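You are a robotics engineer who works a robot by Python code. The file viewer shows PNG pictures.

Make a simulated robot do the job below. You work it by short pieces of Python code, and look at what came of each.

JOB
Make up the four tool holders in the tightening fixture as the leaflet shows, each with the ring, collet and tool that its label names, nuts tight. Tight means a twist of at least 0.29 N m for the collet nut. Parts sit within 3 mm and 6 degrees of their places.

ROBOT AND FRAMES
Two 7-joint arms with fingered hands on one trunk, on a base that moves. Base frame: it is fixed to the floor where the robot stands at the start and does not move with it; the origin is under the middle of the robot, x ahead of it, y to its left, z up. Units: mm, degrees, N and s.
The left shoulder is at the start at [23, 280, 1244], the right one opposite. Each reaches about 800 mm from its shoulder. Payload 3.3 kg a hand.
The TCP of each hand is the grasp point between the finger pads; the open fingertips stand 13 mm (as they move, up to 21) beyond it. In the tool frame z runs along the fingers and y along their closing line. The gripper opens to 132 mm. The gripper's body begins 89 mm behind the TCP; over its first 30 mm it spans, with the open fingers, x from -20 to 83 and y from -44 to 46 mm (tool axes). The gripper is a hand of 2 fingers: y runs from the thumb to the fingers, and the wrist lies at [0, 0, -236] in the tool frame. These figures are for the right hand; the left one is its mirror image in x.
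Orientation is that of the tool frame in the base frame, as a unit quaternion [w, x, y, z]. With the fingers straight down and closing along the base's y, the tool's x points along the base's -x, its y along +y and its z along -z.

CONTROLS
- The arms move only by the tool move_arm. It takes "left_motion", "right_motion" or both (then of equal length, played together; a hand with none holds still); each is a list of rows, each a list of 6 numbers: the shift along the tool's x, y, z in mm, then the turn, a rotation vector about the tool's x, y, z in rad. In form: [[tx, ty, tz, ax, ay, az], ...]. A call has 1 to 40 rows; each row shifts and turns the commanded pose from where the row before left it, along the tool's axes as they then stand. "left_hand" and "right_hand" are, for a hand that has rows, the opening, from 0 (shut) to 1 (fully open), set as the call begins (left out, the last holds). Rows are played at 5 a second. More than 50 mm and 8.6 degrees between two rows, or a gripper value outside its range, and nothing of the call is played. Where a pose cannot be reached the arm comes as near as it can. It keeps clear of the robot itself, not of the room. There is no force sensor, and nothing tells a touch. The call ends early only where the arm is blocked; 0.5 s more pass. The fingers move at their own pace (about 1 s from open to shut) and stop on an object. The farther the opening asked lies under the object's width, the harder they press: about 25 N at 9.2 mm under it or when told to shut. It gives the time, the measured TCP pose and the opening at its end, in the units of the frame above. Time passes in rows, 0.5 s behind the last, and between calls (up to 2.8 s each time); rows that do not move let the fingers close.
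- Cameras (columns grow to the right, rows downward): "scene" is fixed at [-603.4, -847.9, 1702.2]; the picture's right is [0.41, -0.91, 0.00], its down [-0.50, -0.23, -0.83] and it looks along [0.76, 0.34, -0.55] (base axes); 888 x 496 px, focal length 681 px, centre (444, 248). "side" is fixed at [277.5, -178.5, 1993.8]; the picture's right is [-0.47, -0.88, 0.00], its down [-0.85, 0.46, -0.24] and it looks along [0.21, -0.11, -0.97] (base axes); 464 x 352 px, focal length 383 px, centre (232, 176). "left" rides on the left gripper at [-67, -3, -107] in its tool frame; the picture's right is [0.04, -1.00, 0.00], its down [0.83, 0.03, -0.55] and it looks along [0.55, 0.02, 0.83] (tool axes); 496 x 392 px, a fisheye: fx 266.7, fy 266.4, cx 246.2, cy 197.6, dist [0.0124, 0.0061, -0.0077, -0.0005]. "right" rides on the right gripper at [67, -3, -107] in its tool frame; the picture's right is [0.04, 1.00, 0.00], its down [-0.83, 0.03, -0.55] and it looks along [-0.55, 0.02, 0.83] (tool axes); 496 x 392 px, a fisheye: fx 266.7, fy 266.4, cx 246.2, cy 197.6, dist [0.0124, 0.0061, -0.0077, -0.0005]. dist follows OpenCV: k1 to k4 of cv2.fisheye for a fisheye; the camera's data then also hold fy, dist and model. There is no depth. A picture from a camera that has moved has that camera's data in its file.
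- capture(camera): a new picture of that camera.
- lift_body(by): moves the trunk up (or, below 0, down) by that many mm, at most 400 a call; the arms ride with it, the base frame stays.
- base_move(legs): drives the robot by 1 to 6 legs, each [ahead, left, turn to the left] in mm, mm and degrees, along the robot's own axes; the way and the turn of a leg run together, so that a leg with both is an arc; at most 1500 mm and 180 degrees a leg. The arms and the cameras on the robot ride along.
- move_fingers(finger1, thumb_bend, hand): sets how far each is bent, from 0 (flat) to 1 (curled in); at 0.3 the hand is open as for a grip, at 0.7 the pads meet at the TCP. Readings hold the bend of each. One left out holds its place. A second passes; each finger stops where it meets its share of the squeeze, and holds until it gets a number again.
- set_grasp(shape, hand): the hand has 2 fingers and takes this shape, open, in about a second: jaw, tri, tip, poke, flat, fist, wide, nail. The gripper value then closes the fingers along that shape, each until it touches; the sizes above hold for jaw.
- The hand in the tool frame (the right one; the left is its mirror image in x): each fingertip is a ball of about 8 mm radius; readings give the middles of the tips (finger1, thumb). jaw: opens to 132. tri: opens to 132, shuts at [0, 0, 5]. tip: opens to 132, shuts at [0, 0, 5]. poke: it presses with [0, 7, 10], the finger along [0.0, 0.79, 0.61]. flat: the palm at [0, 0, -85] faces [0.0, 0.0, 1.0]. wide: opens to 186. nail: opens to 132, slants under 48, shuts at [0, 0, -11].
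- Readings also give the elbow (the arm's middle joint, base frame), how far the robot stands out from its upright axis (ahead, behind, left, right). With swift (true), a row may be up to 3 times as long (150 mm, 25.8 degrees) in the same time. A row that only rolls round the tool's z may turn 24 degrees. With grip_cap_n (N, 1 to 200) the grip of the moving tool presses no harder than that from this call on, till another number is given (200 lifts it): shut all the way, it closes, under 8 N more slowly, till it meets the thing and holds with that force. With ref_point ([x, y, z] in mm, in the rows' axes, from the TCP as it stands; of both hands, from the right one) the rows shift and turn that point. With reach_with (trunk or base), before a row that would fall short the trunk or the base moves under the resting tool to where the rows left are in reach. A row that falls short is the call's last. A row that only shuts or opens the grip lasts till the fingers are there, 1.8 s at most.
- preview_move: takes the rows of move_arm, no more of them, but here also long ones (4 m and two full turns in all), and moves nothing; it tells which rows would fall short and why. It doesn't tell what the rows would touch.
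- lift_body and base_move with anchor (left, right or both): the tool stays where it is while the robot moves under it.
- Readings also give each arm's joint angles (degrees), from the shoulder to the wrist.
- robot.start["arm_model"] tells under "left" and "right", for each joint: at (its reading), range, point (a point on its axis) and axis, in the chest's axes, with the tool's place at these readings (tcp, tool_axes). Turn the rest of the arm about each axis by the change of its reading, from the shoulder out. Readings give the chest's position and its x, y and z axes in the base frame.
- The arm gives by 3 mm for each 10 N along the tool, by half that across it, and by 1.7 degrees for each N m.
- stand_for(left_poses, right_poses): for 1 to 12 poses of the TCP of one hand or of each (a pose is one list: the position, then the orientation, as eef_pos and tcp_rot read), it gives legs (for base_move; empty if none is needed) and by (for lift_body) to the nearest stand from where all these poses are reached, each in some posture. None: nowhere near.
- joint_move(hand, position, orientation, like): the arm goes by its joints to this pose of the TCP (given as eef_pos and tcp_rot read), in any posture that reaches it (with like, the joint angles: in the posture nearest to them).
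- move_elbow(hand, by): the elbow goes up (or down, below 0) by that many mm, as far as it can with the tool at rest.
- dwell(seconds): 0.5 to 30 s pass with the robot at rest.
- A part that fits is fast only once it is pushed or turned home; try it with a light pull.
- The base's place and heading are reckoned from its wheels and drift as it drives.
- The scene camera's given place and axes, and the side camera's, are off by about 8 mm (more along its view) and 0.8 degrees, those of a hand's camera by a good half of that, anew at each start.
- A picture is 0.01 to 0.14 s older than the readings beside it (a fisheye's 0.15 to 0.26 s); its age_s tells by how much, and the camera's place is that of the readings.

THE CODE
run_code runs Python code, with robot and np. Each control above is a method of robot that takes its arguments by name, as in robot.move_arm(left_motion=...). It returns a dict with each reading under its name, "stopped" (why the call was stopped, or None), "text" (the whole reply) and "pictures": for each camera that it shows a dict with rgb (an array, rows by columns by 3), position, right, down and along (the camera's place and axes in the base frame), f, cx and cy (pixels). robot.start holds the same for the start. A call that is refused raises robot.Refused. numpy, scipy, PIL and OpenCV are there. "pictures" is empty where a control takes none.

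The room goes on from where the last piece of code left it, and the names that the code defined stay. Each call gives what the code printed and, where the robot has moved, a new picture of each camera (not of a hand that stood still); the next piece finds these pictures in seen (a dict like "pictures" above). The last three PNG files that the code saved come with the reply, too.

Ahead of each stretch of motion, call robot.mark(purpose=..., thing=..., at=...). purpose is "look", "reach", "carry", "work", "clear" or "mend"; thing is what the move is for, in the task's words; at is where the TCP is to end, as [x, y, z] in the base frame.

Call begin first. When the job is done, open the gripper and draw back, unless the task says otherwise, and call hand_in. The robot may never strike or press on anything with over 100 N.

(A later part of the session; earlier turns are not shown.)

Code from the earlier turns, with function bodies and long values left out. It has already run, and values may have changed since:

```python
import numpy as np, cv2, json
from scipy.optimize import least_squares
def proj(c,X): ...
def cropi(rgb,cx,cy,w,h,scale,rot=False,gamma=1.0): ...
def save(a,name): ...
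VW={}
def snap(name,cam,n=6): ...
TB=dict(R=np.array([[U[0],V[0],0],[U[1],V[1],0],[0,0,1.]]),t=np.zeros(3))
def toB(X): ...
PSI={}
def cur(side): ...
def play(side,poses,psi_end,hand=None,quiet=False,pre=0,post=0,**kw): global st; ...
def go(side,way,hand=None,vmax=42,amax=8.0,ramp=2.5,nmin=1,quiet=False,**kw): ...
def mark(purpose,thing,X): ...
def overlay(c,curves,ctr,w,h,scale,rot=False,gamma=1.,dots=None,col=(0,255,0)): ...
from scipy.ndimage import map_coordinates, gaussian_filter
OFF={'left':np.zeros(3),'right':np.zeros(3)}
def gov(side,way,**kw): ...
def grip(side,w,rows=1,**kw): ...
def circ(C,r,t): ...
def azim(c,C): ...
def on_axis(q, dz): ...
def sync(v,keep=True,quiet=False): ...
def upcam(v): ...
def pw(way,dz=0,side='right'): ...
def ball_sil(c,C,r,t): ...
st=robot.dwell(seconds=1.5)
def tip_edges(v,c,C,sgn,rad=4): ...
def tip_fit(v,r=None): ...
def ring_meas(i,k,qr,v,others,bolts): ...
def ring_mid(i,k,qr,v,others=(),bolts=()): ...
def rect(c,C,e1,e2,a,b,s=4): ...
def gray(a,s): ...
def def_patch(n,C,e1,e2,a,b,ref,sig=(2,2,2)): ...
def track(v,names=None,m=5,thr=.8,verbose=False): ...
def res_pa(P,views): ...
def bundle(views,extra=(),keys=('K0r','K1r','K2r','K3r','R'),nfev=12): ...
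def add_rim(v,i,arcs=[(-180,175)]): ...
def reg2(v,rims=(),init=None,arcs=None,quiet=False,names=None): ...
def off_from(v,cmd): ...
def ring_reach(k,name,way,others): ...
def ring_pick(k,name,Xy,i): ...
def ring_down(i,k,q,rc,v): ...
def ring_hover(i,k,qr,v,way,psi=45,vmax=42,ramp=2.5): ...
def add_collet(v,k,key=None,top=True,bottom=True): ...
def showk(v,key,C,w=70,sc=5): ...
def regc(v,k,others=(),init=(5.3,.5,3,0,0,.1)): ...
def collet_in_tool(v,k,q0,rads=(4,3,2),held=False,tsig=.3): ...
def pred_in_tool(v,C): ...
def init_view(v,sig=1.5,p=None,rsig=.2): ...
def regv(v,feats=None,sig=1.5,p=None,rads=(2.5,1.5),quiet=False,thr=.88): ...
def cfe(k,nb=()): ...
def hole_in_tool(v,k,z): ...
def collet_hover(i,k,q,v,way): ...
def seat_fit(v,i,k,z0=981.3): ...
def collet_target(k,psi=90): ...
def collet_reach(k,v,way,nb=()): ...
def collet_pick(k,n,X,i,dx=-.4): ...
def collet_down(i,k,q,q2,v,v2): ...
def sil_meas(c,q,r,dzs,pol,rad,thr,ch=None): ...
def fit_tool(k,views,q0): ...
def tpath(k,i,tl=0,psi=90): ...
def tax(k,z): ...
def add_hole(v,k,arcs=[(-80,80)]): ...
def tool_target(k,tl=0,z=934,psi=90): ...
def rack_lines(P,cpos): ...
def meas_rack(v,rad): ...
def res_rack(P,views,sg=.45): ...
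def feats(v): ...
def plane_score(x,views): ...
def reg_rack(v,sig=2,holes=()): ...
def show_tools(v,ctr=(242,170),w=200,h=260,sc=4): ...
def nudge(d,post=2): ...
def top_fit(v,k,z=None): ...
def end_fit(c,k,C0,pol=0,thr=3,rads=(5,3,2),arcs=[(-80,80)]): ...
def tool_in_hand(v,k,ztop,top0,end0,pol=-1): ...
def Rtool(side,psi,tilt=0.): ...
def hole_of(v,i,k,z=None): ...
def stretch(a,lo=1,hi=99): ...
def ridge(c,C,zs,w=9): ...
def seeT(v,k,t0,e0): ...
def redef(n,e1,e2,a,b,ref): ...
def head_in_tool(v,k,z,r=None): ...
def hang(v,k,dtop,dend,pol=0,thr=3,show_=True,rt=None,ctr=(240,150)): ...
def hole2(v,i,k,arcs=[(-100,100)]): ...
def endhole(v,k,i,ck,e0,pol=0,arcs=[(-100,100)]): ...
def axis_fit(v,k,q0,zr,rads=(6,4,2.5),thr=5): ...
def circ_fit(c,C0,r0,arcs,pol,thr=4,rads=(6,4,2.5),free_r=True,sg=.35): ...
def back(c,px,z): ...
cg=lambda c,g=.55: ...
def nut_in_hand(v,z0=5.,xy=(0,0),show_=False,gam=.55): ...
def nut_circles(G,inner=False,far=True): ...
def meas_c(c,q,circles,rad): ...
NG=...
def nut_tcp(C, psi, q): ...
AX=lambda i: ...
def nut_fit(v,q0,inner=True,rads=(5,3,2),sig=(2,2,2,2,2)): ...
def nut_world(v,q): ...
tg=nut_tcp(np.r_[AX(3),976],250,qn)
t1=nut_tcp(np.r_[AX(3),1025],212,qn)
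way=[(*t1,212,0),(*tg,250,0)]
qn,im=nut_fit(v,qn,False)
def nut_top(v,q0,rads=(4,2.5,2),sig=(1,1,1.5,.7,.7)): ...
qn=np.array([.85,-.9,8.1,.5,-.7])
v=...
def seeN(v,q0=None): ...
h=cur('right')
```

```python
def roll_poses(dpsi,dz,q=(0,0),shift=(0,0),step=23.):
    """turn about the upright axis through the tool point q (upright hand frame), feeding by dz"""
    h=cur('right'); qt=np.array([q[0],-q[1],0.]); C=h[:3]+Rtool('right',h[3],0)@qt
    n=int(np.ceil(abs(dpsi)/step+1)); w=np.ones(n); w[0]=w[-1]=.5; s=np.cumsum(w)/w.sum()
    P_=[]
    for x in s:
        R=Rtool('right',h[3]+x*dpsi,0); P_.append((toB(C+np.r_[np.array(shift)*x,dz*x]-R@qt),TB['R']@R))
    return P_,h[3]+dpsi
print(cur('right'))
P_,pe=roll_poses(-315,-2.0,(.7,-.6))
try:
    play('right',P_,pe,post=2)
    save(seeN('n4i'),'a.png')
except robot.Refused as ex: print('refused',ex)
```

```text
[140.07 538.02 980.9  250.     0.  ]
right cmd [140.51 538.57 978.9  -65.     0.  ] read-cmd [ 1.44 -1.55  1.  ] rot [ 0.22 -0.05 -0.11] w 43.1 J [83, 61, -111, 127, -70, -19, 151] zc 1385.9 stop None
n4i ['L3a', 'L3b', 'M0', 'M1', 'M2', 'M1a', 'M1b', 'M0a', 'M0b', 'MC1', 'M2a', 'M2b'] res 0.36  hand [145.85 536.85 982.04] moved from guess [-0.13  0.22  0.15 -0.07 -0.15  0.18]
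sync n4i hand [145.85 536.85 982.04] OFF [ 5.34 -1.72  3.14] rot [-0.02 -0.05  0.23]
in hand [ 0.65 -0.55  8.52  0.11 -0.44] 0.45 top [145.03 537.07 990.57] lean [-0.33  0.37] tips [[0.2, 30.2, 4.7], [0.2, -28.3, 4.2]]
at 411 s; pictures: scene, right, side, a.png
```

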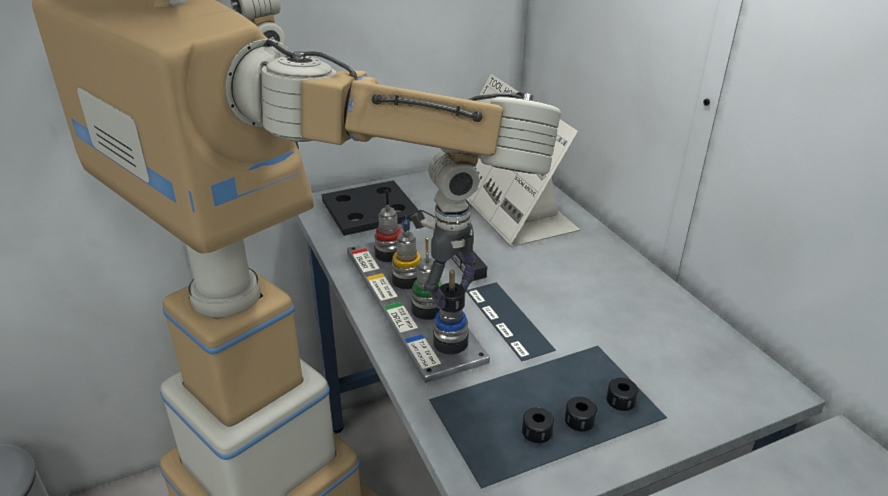

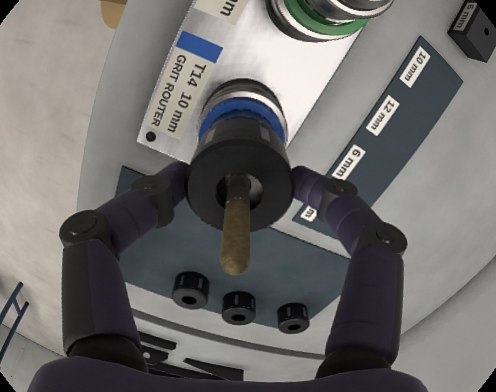

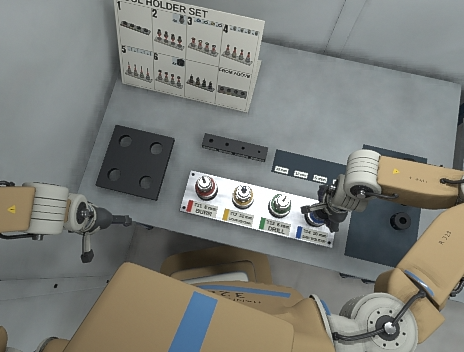

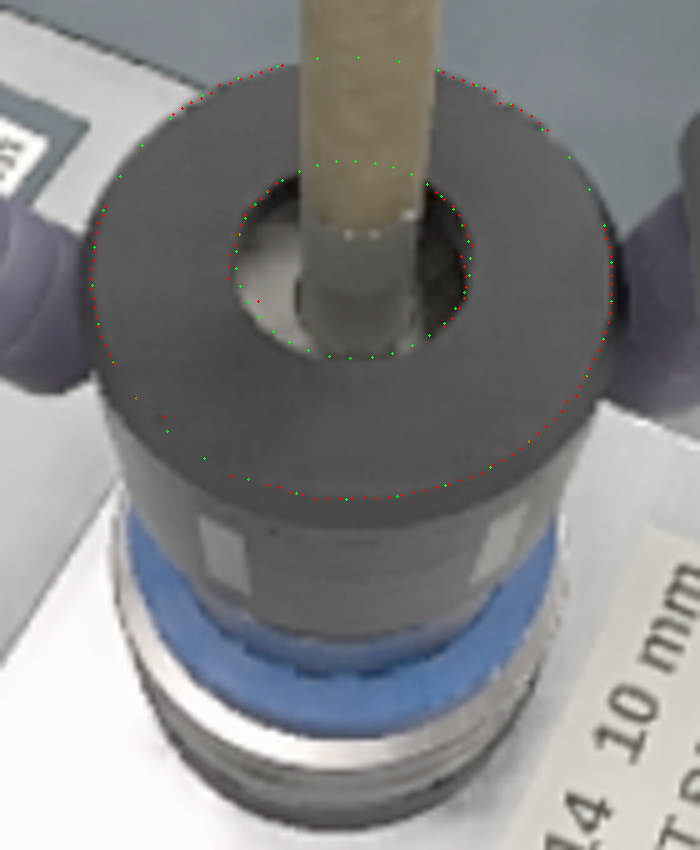

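```python
def nut_marks(v,q,show_=False):
    """angles of the light marks on the nut's side, in the hand frame"""
    c=upcam(v); g=c['rgb'].astype(float).mean(2); az=azim(c,np.r_[q[:2],0]); t=np.arange(-68,68.1,.5); pr=0
    for dz in np.arange(-22,-9,1.):
        p=proj(c,circ(on_axis(q,dz),25.,az+t)); pr=pr+map_coordinates(g,[p[:,1],p[:,0]],order=1)
    pr=np.log(pr); from scipy.ndimage import gaussian_filter1d as gf, median_filter as mf
    d=gf(pr-mf(pr,61,mode='nearest'),4); pk=[j for j in range(6,len(t)-6) if d[j]>.12 and d[j]==d[max(0,j-20):j+21].max()]
    out=[]
    for j in pk:
        s=slice(max(0,j-16),j+17); w=np.clip(d[s]-d[j]/2,0,None); out.append(round(float((t[s]*w).sum()/w.sum()+az),1))
    return out
for v in('n4d','n4h','n4i'): print(v,nut_marks(v,np.array([.7,-.6,8.5,0,0])))
P_,pe=roll_poses(316,0,(0,0),shift=(-.7,.1))
play('right',P_,pe,hand=60/132,pre=1,post=1)
v='n4j'; im=seeN(v,np.array([0,0,8.5,0,0])); save(im,'a.png'); print(nut_marks(v,np.array([0,0,8.5,0,0])))
```

```text
n4d [-25.4, 33.5]
n4h [-25.2, 34.4]
n4i [-24.7, 35.2]
right cmd [139.81 538.67 978.9  251.     0.  ] read-cmd [ 1.51 -1.55  0.6 ] rot [-0.1   0.06 -0.11] w 60.2 J [92, 58, -123, 127, -63, -18, -164] zc 1388.9 stop None
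n4j ['L2b', 'L3a', 'M2', 'M3', 'M1b', 'M3b', 'M2a', 'M2b', 'L2c', 'L2d'] res 0.41  hand [144.86 536.39 981.33] moved from guess [-0.06  0.55 -0.82 -0.05 -0.09 -0.98]
sync n4j hand [144.86 536.39 981.33] OFF [ 5.05 -2.29  2.42] rot [ 0.    0.01 -0.93]
in hand [ 0.24 -0.07  9.69 -0.11 -0.04] 0.51 top [144.66 536.53 991.02] lean [ 0.13 -0.  ] tips [[-0.1, 38.2, 4.9], [-0.2, -39.3, 3.3]]
[-40.9, 18.7]
at 415 s; pictures: scene, right, side, a.png
```

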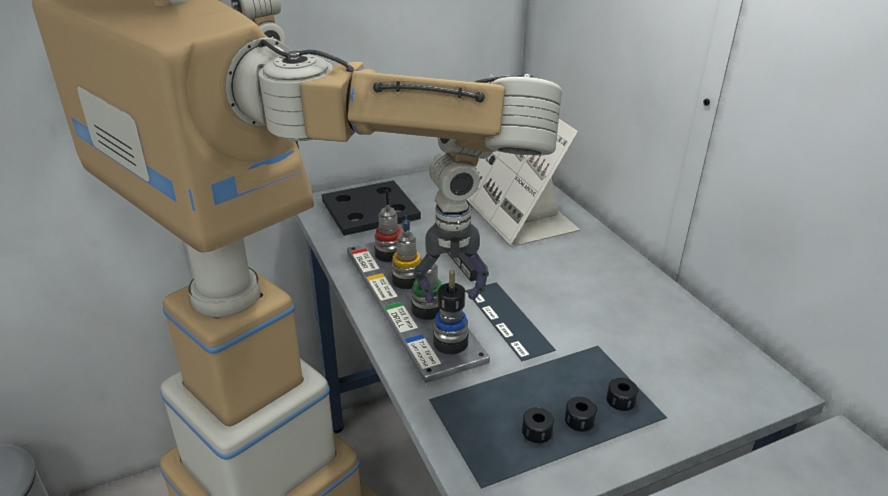

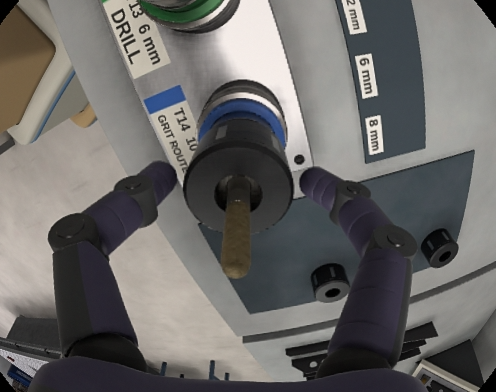

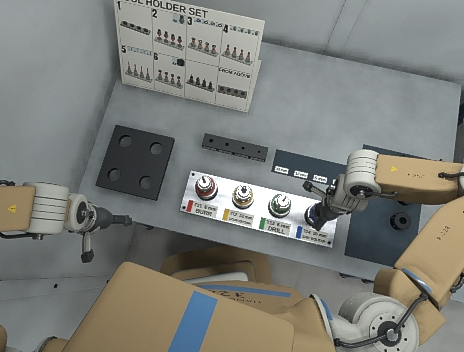

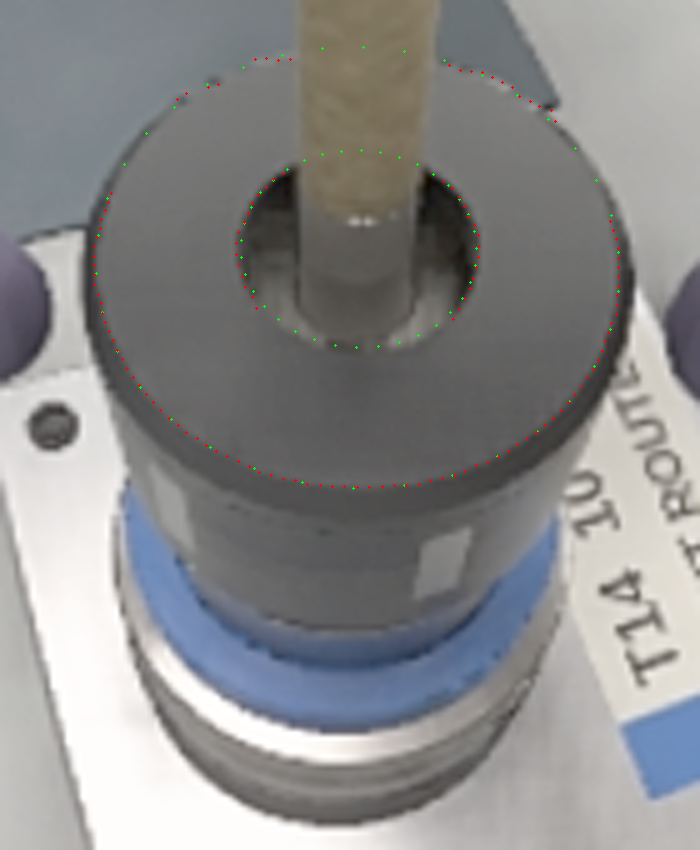

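```python
P_,pe=roll_poses(-325,-1.4,(.1,0))
play('right',P_,pe,hand=0,pre=1,post=1)
v='n4k'; im=seeN(v,np.array([0,0,9.5,0,0])); save(im,'a.png'); print(nut_marks(v,np.array([0,0,9.5,0,0])))
```

```text
right cmd [139.81 538.73 977.5  -74.     0.  ] read-cmd [ 2.72 -1.46 -1.4 ] rot [-0.09 -0.33 -0.11] w 43.1 J [82, 60, -110, 126, -70, -19, 160] zc 1388.1 stop None
n4k [] res   hand [141.47 534.11 978.31] moved from guess [-2.95 -2.08 -1.33 -0.21  0.22  0.12]
sync n4k hand [141.47 534.11 978.31] OFF [ 1.66 -4.62  0.81] rot [-0.16  0.32  0.17]
in hand [ 0.06 -0.2   9.6  -0.84 -0.24] 0.45 top [141.41 534.31 987.91] lean [1.06 0.62] tips [[-0.3, 29.0, 4.5], [-0.3, -30.4, 4.0]]
[-41.6, 18.3]
at 420 s; pictures: scene, right, side, a.png
```

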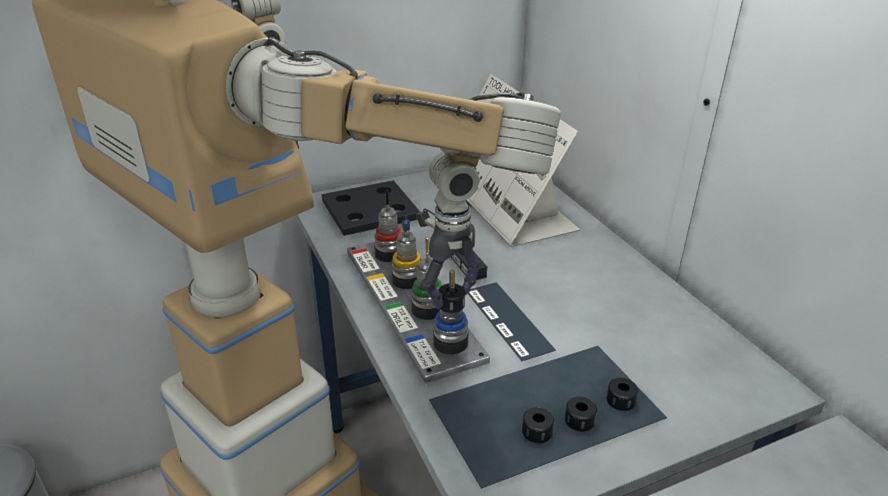

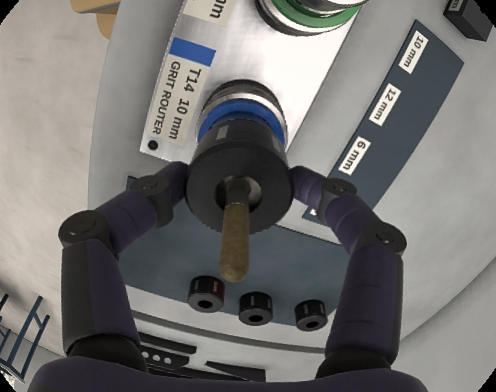

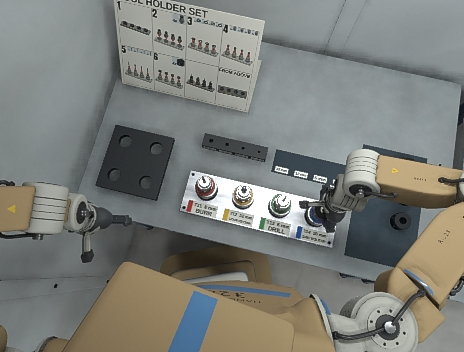

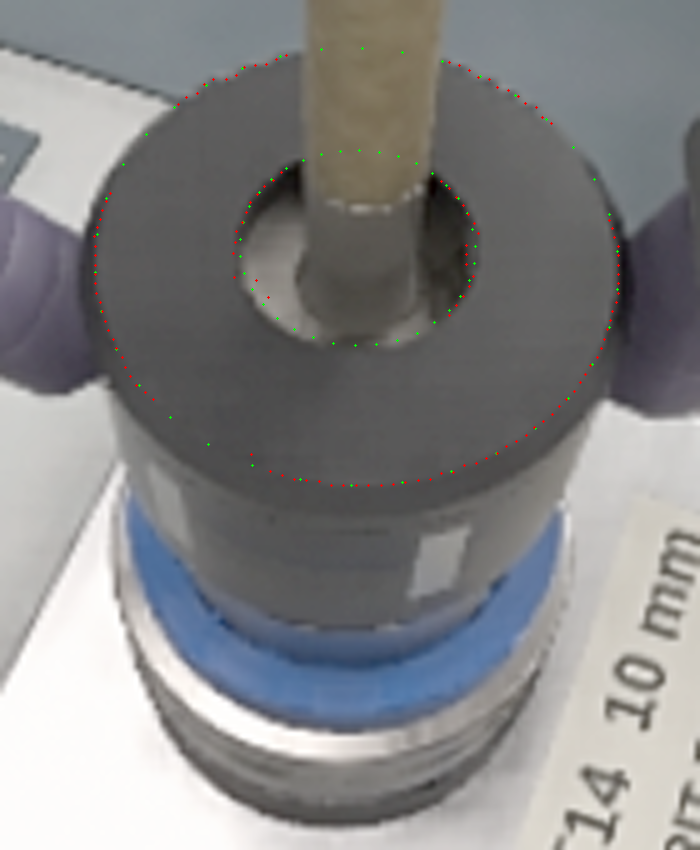

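```python
OFF['right']=np.array([5.2,-2,2.5])
v='n4k'; im=seeN(v,np.array([0,0,9.5,0,0])); m0=nut_marks(v,np.array([0,0,9.5,0,0])); print(m0)
def cycle(v,m0,back=325,fwd=325,zt=9.5,shift=(0,0)):
    P_,pe=roll_poses(back,0,shift=shift); play('right',P_,pe,hand=60/132,pre=1,quiet=True)
    P_,pe=roll_poses(-fwd,-1.5*fwd/360); play('right',P_,pe,hand=0,pre=1,post=2)
    im=seeN(v,np.array([0,0,zt,0,0])); m=nut_marks(v,np.array([0,0,zt,0,0]))
    slip=(np.mean([(a-(m0[0]-back)+30)%60-30 for a in m])) if m and m0 else None
    print('marks',m,'slip (mod 60)',slip); save(im,'a.png'); return m,slip
m0,slip=cycle('n4l',m0)
```

```text
n4k [] res   hand [141.52 534.2  978.28] moved from guess [-3.04 -2.25 -1.43 -0.22  0.22  0.12]
sync n4k hand [141.52 534.2  978.28] OFF [ 1.71 -4.53  0.77] rot [-0.17  0.32  0.17]
in hand [ 0.06 -0.21  9.61 -0.77 -0.25] 0.5 top [141.46 534.41 987.89] lean [0.99 0.63] tips [[-0.3, 29.0, 4.5], [-0.3, -30.4, 4.0]]
[-41.6, 18.3]
right cmd [139.81 538.73 976.15 -74.     0.  ] read-cmd [ 3.1  -0.84  0.15] rot [-0.25 -0.05 -0.05] w 44.2 J [82, 61, -110, 126, -70, -19, 160] zc 1386.8 stop None
n4l ['L3a', 'L3b', 'M0', 'M1', 'M2', 'M1a', 'M1b', 'M0a', 'M0b', 'MC1', 'M2a', 'M2b'] res 0.33  hand [144.97 536.75 978.05] moved from guess [ 3.02  2.78  0.91 -0.11 -0.23 -0.02]
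sync n4l hand [144.97 536.75 978.05] OFF [ 5.16 -1.98  1.9 ] rot [-0.06 -0.13  0.03]
in hand [-0.11  0.06  9.52 -0.15  0.04] 0.43 top [145.07 536.74 987.57] lean [0.03 0.07] tips [[-0.3, 29.3, 5.6], [-0.3, -29.6, 3.7]]
marks [-3.7] slip (mod 60) 2.900000000000034
at 429 s; pictures: scene, side, a.png
```

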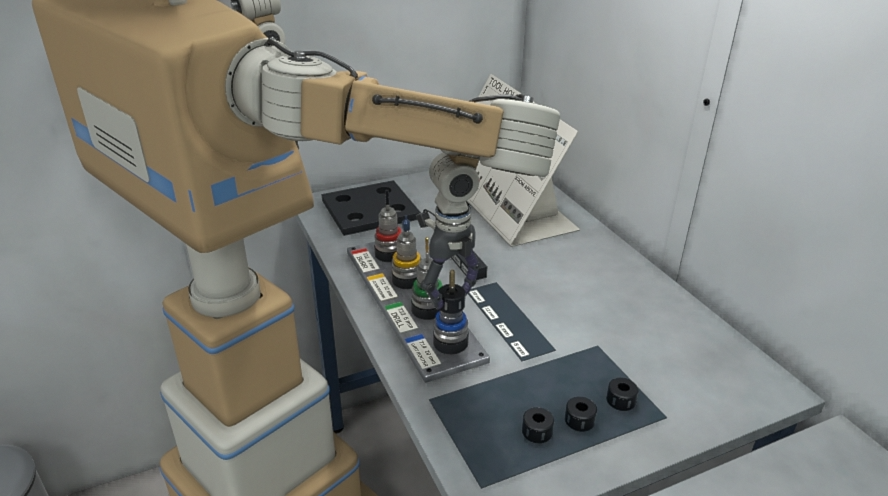

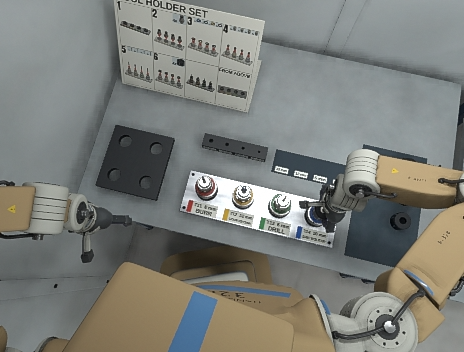

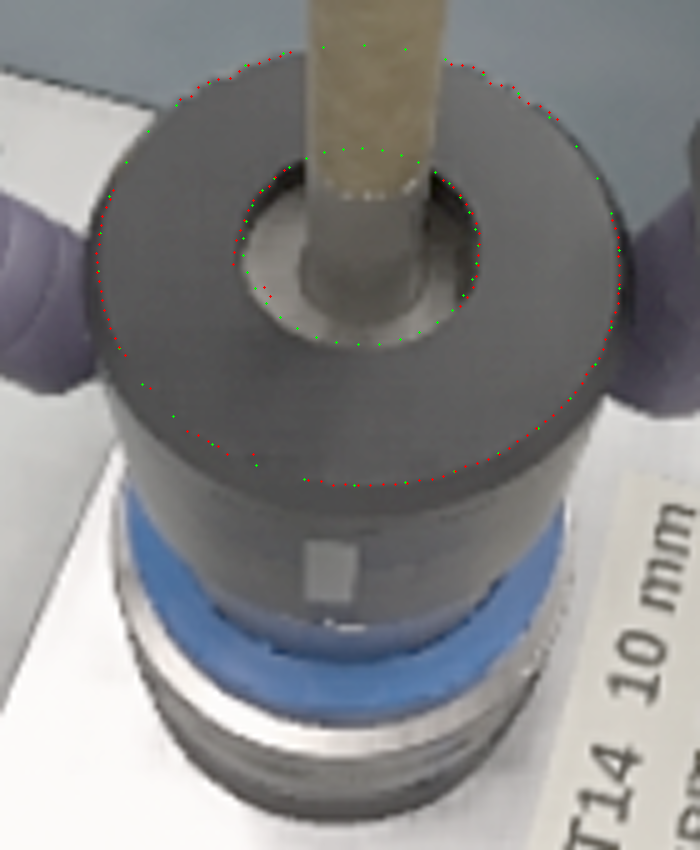

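```python
def cycle(v,m0,back=325,fwd=325,zt=9.5,shift=(0,0)):
    P_,pe=roll_poses(back,0,shift=shift); play('right',P_,pe,hand=60/132,pre=1,post=1,quiet=True)
    P_,pe=roll_poses(-fwd,-1.5*fwd/360); play('right',P_,pe,hand=0,pre=1,post=2)
    im=seeN(v,np.array([0,0,zt,0,0])); m=nut_marks(v,np.array([0,0,zt,0,0]))
    slip=(np.mean([(a-(m0[0]-back)+30)%60-30 for a in m])) if m and m0 else None
    print('marks',m,'slip (mod 60)',slip); save(im,'a.png'); return m,slip
m0,slip=cycle('n4m',m0)
```

```text
STOPPED time_s: 438.9
left_eef_pos: [515.2, 33.3, 1086.7]
left_tcp_rot: [0.001, 0.986, -0.17, -0.001]
left_width: 78.3
left_shape: jaw
left_bend: [0.47, 0.47]
left_fingertips: [[0.3, 45.1, 5.3], [0.0, -45.3, 5.2]]
left_joint angles: [128.4, 13.1, -139.5, 131.6, -38.3, 6.6, 104.6]
left_elbow: [535.8, 165.7, 1547.9]
right_eef_pos: [301.5, -446.8, 974.9]
right_tcp_rot: [-0.015, 0.609, 0.793, 0.009]
right_width: 10.2
right_shape: jaw
right_bend: [0.72, 0.68]
right_fingertips: [[0.3, 4.9, 1.2], [-0.6, -4.5, -0.3]]
right_joint angles: [83.2, 58.8, -111.9, 129.0, -68.9, -18.4, 122.6]
right_elbow: [191.9, -605.9, 1351.2]
right joints allow a turn about the tool's z of: [50.0, -290.0]
trunk travel left (down, up): [-665.0, 96.0]
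robot x, y, heading: [184.6, -58.3, -19.3]
stands out: [330.0, 293.0, 399.0, 583.0]
chest position: [185.2, -57.0, 1383.1]
chest axes: [[0.943, -0.3328, -0.0039], [0.3328, 0.943, 0.0003], [0.0036, -0.0016, 1.0]]
stopped in row 16 (right hand): the arm was blocked; the commanded pose is now the measured one
Traceback (most recent call last):
  File "code251", line 7, in <module>
    m0,slip=cycle('n4m',m0)
            ~~~~~^^^^^^^^^^
  File "code251", line 3, in cycle
    P_,pe=roll_poses(-fwd,-1.5*fwd/360); play('right',P_,pe,hand=0,pre=1,post=2)
                                         ~~~~^^^^^^^^^^^^^^^^^^^^^^^^^^^^^^^^^^^
  File "code19", line 55, in play
    print('STOPPED',st['text']); PSI[side]=psi_end; init_cmd(side,st); raise RuntimeError('stopped')
                                                                       ^^^^^^^^^^^^^^^^^^^^^^^^^^^^^
RuntimeError: stopped
at 439 s; pictures: scene, right, side
```

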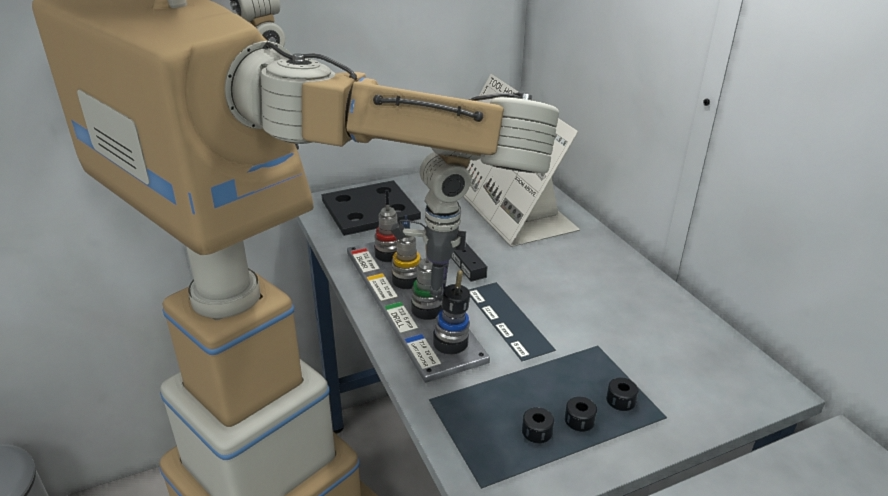

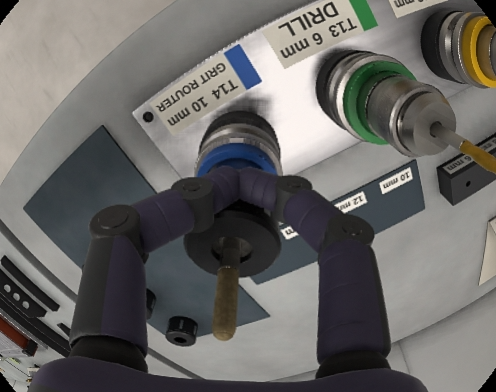

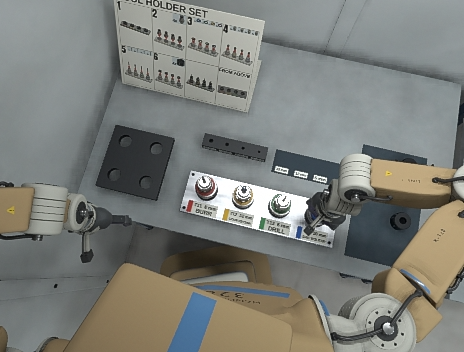

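```python
print(cur('right'),PSI)
s=snap('s_x','scene'); s['cam']='sc'; s['stand']=0; d=snap('d_x','side')
save(np.hstack([cropi(VW['s_t2e']['rgb'],445,315,110,140,5,False,.8),cropi(s['rgb'],445,315,110,140,5,False,.8)]),'a.png')
v='n4m'; snap(v,'right'); save(cropi(VW[v]['rgb'],240,215,220,280,4,True,.6),'b.png')
OFF['right']=np.array([3.5,-.5,2.]); regv(v,sig=3)
```

```text
[128.3  519.6  974.9  -33.    -1.99] {'left': 23, 'right': np.float64(-74.0)}
n4m ['L2b', 'L3a', 'L3b', 'M0', 'K3', 'M1a', 'M0a', 'M0b', 'MC1', 'L2c'] res 0.36  hand [131.94 518.31 977.9 ] moved from guess [ 0.05 -0.61  1.06 -0.1  -0.05  0.02]
at 439 s; pictures: a.png, b.png
```

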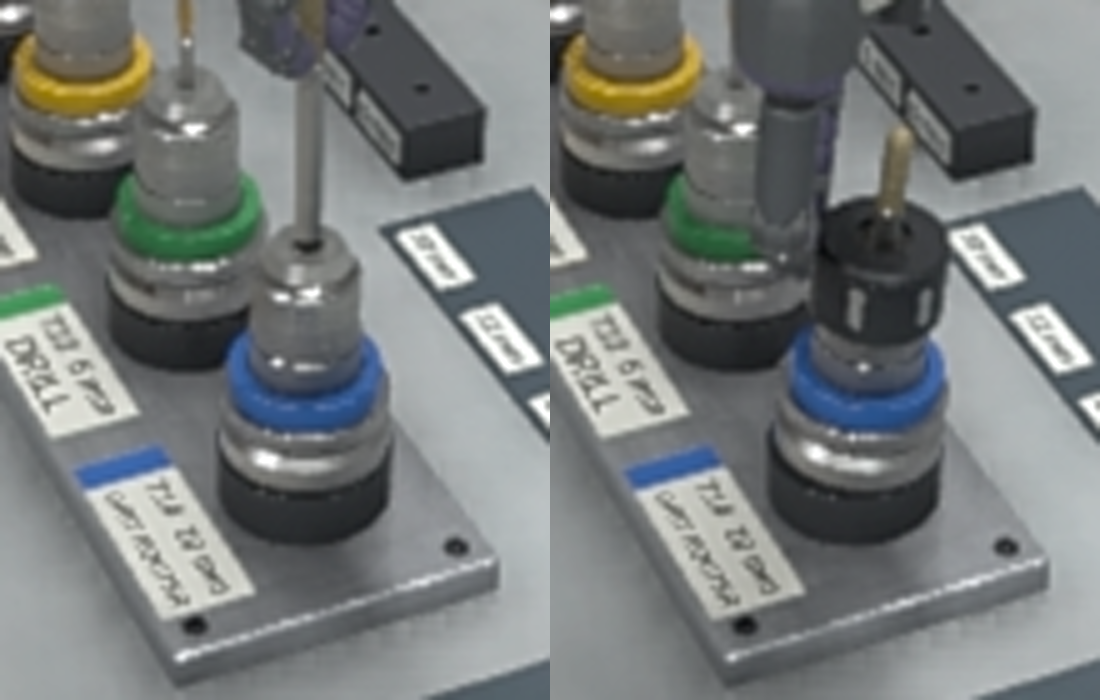

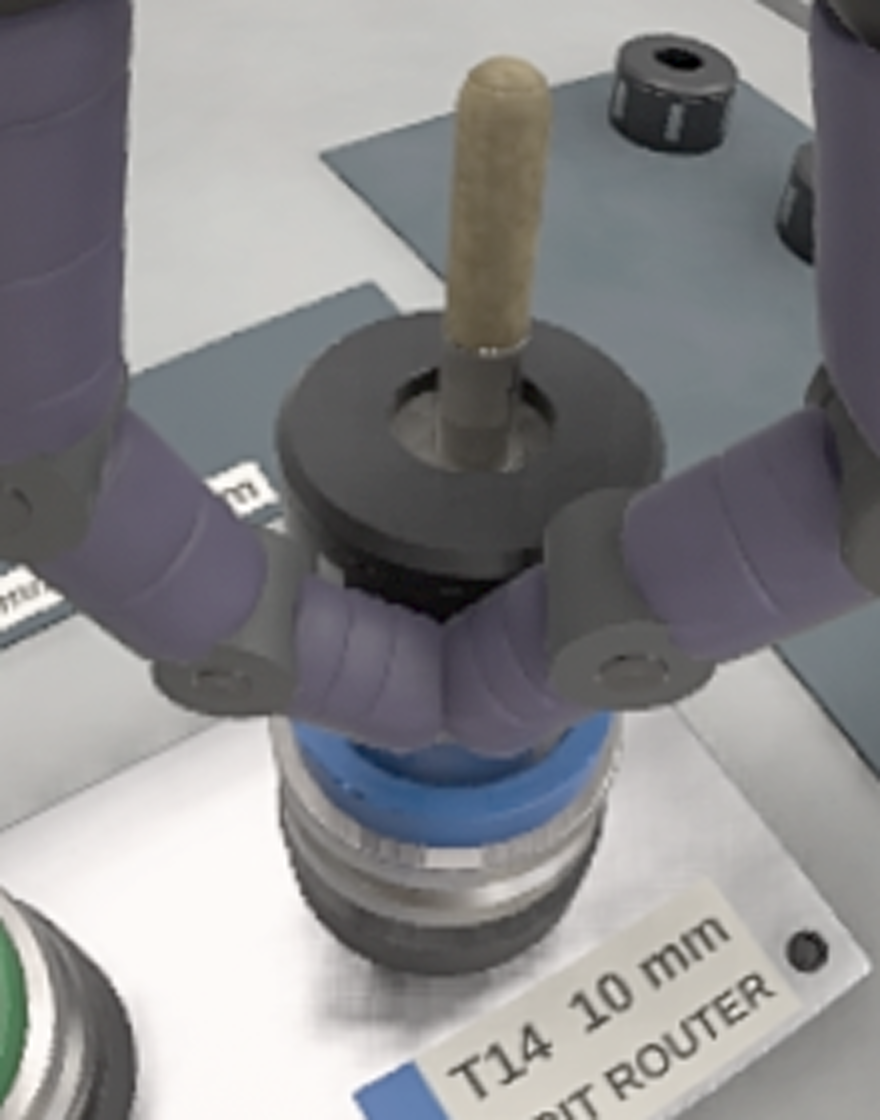

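```python
print([(k,VW[k].get('cam')) for k in VW][:140])
print(robot.start['text'][:3000] if 'text' in robot.start else robot.start.keys())
```

```text
[('l1', 'left'), ('r1', 'right'), ('sd1', 'side'), ('sc1', 'scene'), ('rh', 'right'), ('sc', 'sc'), ('sd', 'sd'), ('l2', 'left'), ('l3', 'left'), ('l4', 'left'), ('s4', 'scene'), ('l5', 'left'), ('s5', 'scene'), ('d5', 'side'), ('l6', 'left'), ('l7', 'left'), ('l8', 'left'), ('l9', 'left'), ('s9', 'sc'), ('la', 'left'), ('ra', 'right'), ('sa', 'sc'), ('lb', 'left'), ('sb', 'sc'), ('lc', 'left'), ('h2a', 'left'), ('h2b', 'left'), ('h2c', 'left'), ('h2d', 'left'), ('h2s', 'sc'), ('h2e', 'left'), ('h2f', 'left'), ('h3a', 'left'), ('h3b', 'left'), ('h3c', 'left'), ('h3d', 'left'), ('h3s', 'sc'), ('h3g', 'left'), ('s3g', 'sc'), ('h3h', 'left'), ('h3c2', 'left'), ('h3k', 'left'), ('s3k', 'sc'), ('d3k', 'sd'), ('h3m', 'left'), ('h3n', 'left'), ('h3e', 'left'), ('dx', 'sd'), ('sx', 'sc'), ('h4a', 'left'), ('t0', 'left'), ('t1', 'left'), ('t2', 'left'), ('t3', 'left'), ('t4', 'left'), ('h4d', 'left'), ('h4s', 'sc'), ('h4e', 'left'), ('sy', 'sc'), ('ry', 'right'), ('ly', 'left'), ('dy', 'sd'), ('h4g', 'left'), ('sz', 'sc'), ('dz', 'sd'), ('la1', 'left'), ('la2', 'left'), ('u0', 'left'), ('u1', 'left'), ('u3', 'left'), ('u4', 'left'), ('su4', 'sc'), ('u5', 'left'), ('su5', 'sc'), ('u6', 'left'), ('su6', 'sc'), ('du6', 'sd'), ('u7', 'left'), ('u8', 'left'), ('u9', 'left'), ('w1', 'left'), ('sw1', 'sc'), ('w2', 'left'), ('sw2', 'sc'), ('w3', 'left'), ('w4', 'left'), ('sw4', 'sc'), ('dw4', 'sd'), ('w5', 'left'), ('sw5', 'sc'), ('w6', 'left'), ('sw6', 'sc'), ('pre2', 'right'), ('n0', 'right'), ('sn0', 'sc'), ('dn0', 'sd'), ('r_a', 'right'), ('r_b', 'right'), ('r_c', 'right'), ('r_d', 'right'), ('r_e', 'right'), ('s_re', 'sc'), ('r_f',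 'right'), ('r_g', 'right'), ('r_h', 'right'), ('r_i', 'right'), ('r_j', 'right'), ('s_rj', 'sc'), ('r_k', 'right'), ('s_rk', 'sc'), ('s_rl', 'sc'), ('r_l', 'right'), ('s_rm', 'sc'), ('r_m', 'right'), ('s_rn', 'sc'), ('r_n', 'right'), ('r_o', 'right'), ('s_rp', 'sc'), ('r_p', 'right'), ('s_rq', 'sc'), ('r_q', 'right'), ('y_a', 'right'), ('y_b', 'right'), ('y_c', 'right'), ('y_d', 'right'), ('y_e', 'right'), ('y_f', 'right'), ('s_yf', 'sc'), ('b_a', 'right'), ('b_b', 'right'), ('b_c', 'right'), ('b_d', 'right'), ('s_b_d', 'sc'), ('g_a', 'right'), ('g_b', 'right'), ('g_c', 'right'), ('s_g', 'sc'), ('d_g', 'sd'), ('g_d', 'right'), ('g_e', 'right')]
time_s: 0.0
left_eef_pos: [372.4, 170.8, 1095.1]
left_tcp_rot: [0.0, 0.001, 1.0, -0.001]
left_width: 132.0
left_shape: jaw
left_bend: [0.3, 0.3]
left_fingertips: [[0.3, 74.3, 5.1], [-0.2, -75.5, 4.4]]
left_joint angles: [131.9, 18.2, -112.7, 103.2, -72.6, 35.5, -97.3]
left_elbow: [245.1, 347.0, 1425.8]
right_eef_pos: [382.1, -146.8, 1149.1]
right_tcp_rot: [-0.001, 0.0, 1.0, -0.001]
right_width: 131.9
right_shape: jaw
right_bend: [0.3, 0.3]
right_fingertips: [[-0.2, 73.5, 5.5], [-0.3, -74.0, 5.1]]
right_joint angles: [136.2, 10.9, -111.1, 90.0, -79.7, 44.2, 74.7]
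right_elbow: [235.6, -312.8, 1443.2]
trunk travel left (down, up): [-525.0, 236.0]
robot x, y, heading: [3.4, -1.2, -0.0]
stands out: [463.0, 280.0, 409.0, 374.0]
chest position: [7.7, 0.6, 1243.1]
chest axes: [[0.9998, 0.0, -0.0184], [0.0, 1.0, -0.0002], [0.0184, 0.0002, 0.9998]]
at 439 s; pictures: none, as the robot has not moved
```

```python
names=['l1','r1','l2','l5','l8','h2a','h2d','h3a','h3m','h4a','t2','u3']
ims=[VW[v]['rgb'] for v in names]
save(np.vstack([np.hstack(ims[i:i+3]) for i in (0,3,6,9)]),'a.png')
save(cropi(VW['sc1']['rgb'],420,280,200,220,5,False,.8),'b.png')
```

```text
at 439 s; pictures: a.png, b.png
```

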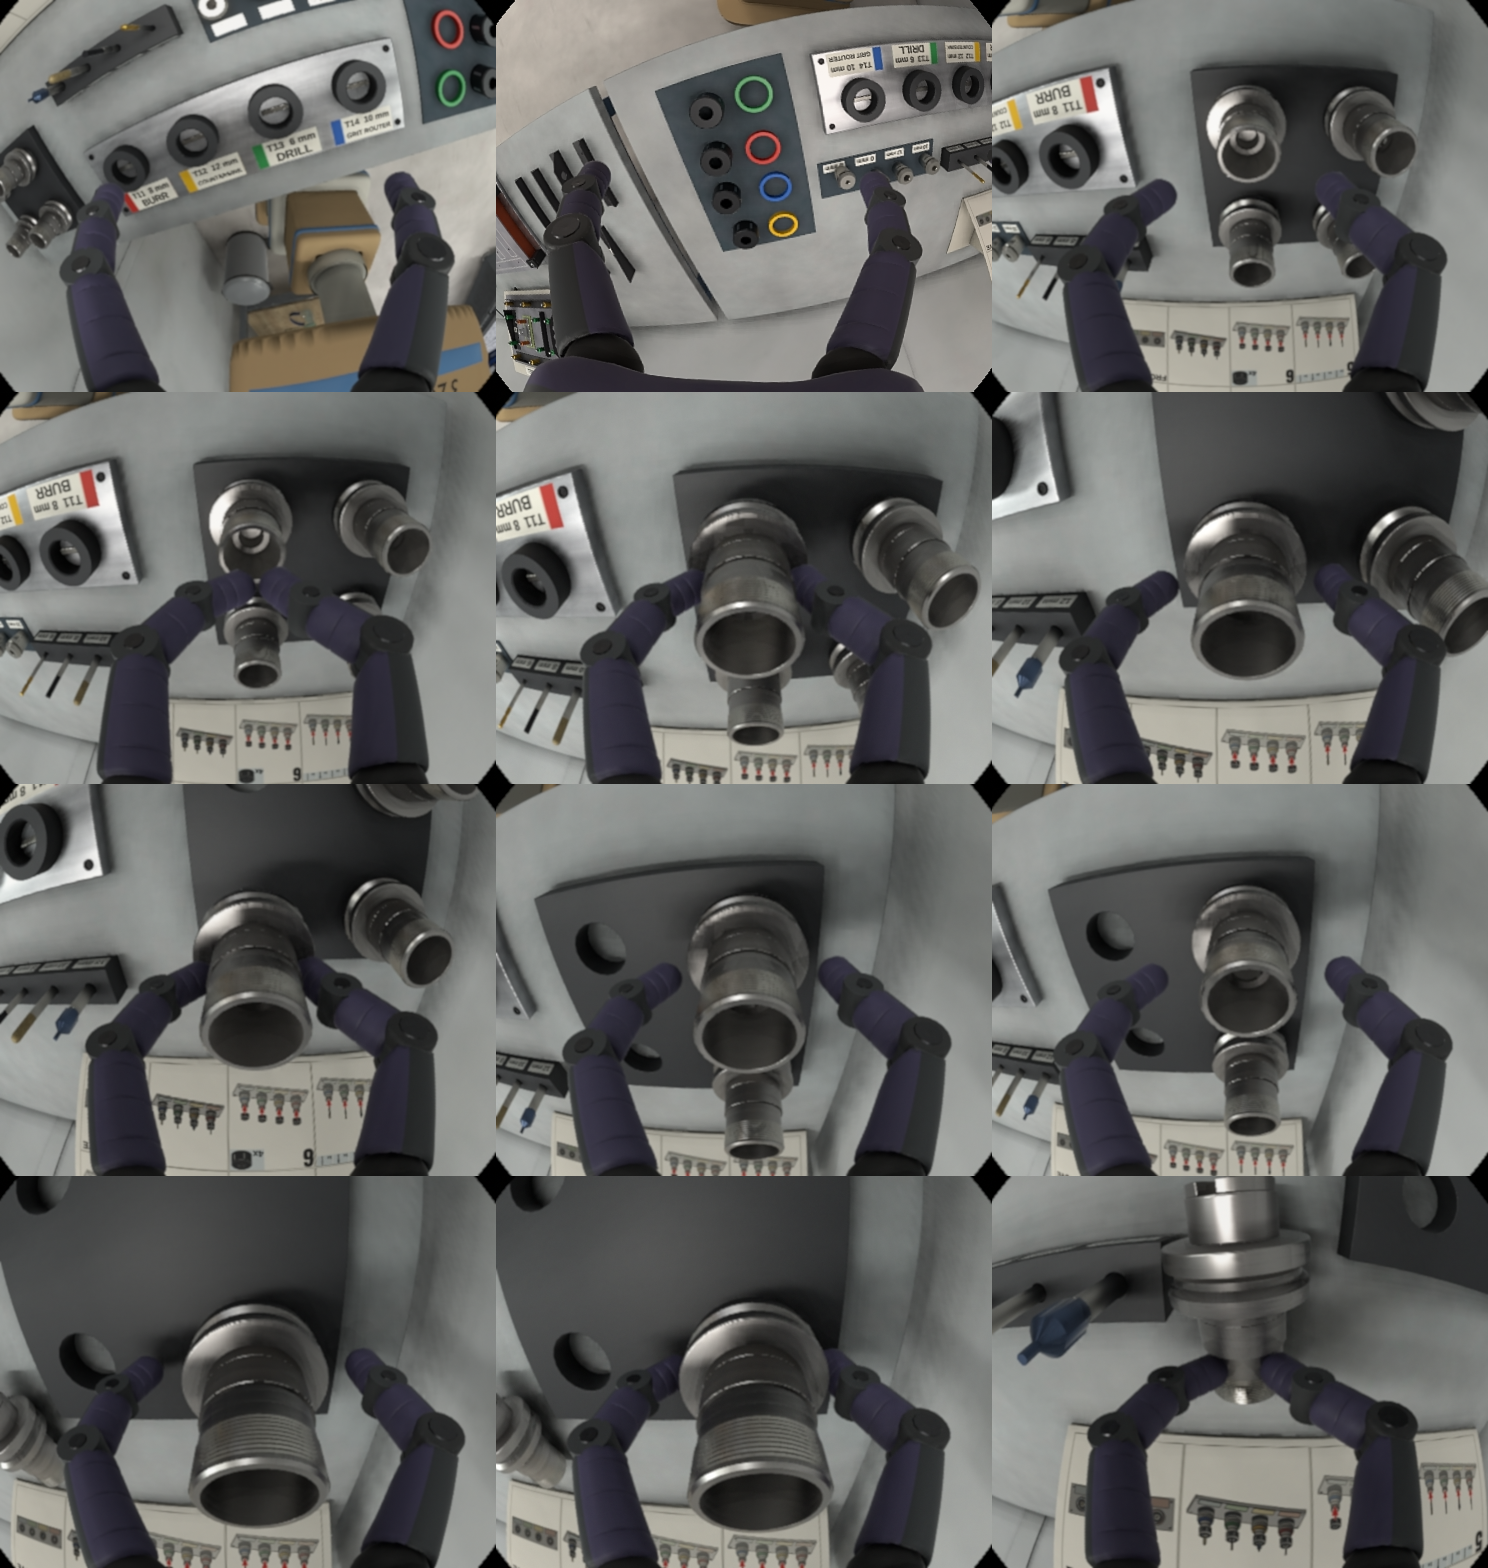

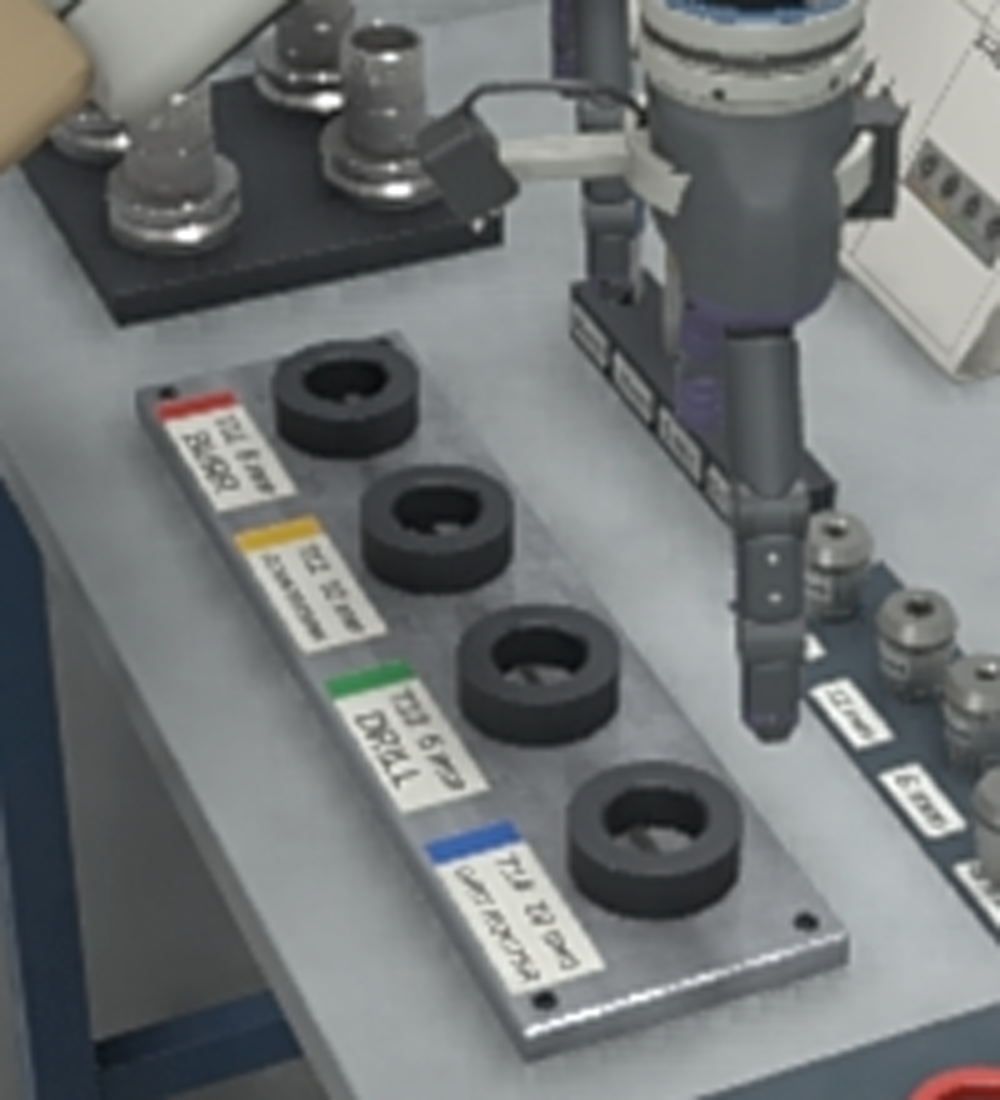

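```python
PSI['right']=-33.
mark('mend','T14 holder pushed aslant',(132,518,978))
grip('right',70,rows=3)
v='n4n'; snap(v,'right'); regv(v,sig=3); sync(v,keep=False)
s=snap('s_x2','scene'); s['cam']='sc'; s['stand']=0
save(np.hstack([cropi(VW['s_x']['rgb'],445,315,110,140,5,False,.8),cropi(s['rgb'],445,315,110,140,5,False,.8)]),'a.png')
save(cropi(VW[v]['rgb'],240,215,220,280,4,True,.6),'b.png')
```

```text
right cmd [128.3  519.6  974.9  -33.    -1.99] read-cmd [ 0.83 -1.67 -0.4 ] rot [-0.11 -0.01  0.16] w 69.3 J [83, 59, -112, 129, -69, -18, 123] zc 1383.8 stop None
n4n ['L2b', 'L3a', 'L3b', 'M0', 'M2', 'K3', 'M0a', 'M0b', 'MC1', 'M2a', 'L2c'] res 0.43  hand [132.54 517.5  978.09] moved from guess [ 0.89 -1.6   1.23 -0.11 -0.08  0.33]
sync n4n hand [132.54 517.5  978.09] OFF [ 4.25 -2.1   3.19] rot [-0.06  0.02  0.38]
at 440 s; pictures: scene, right, side, a.png, b.png
```

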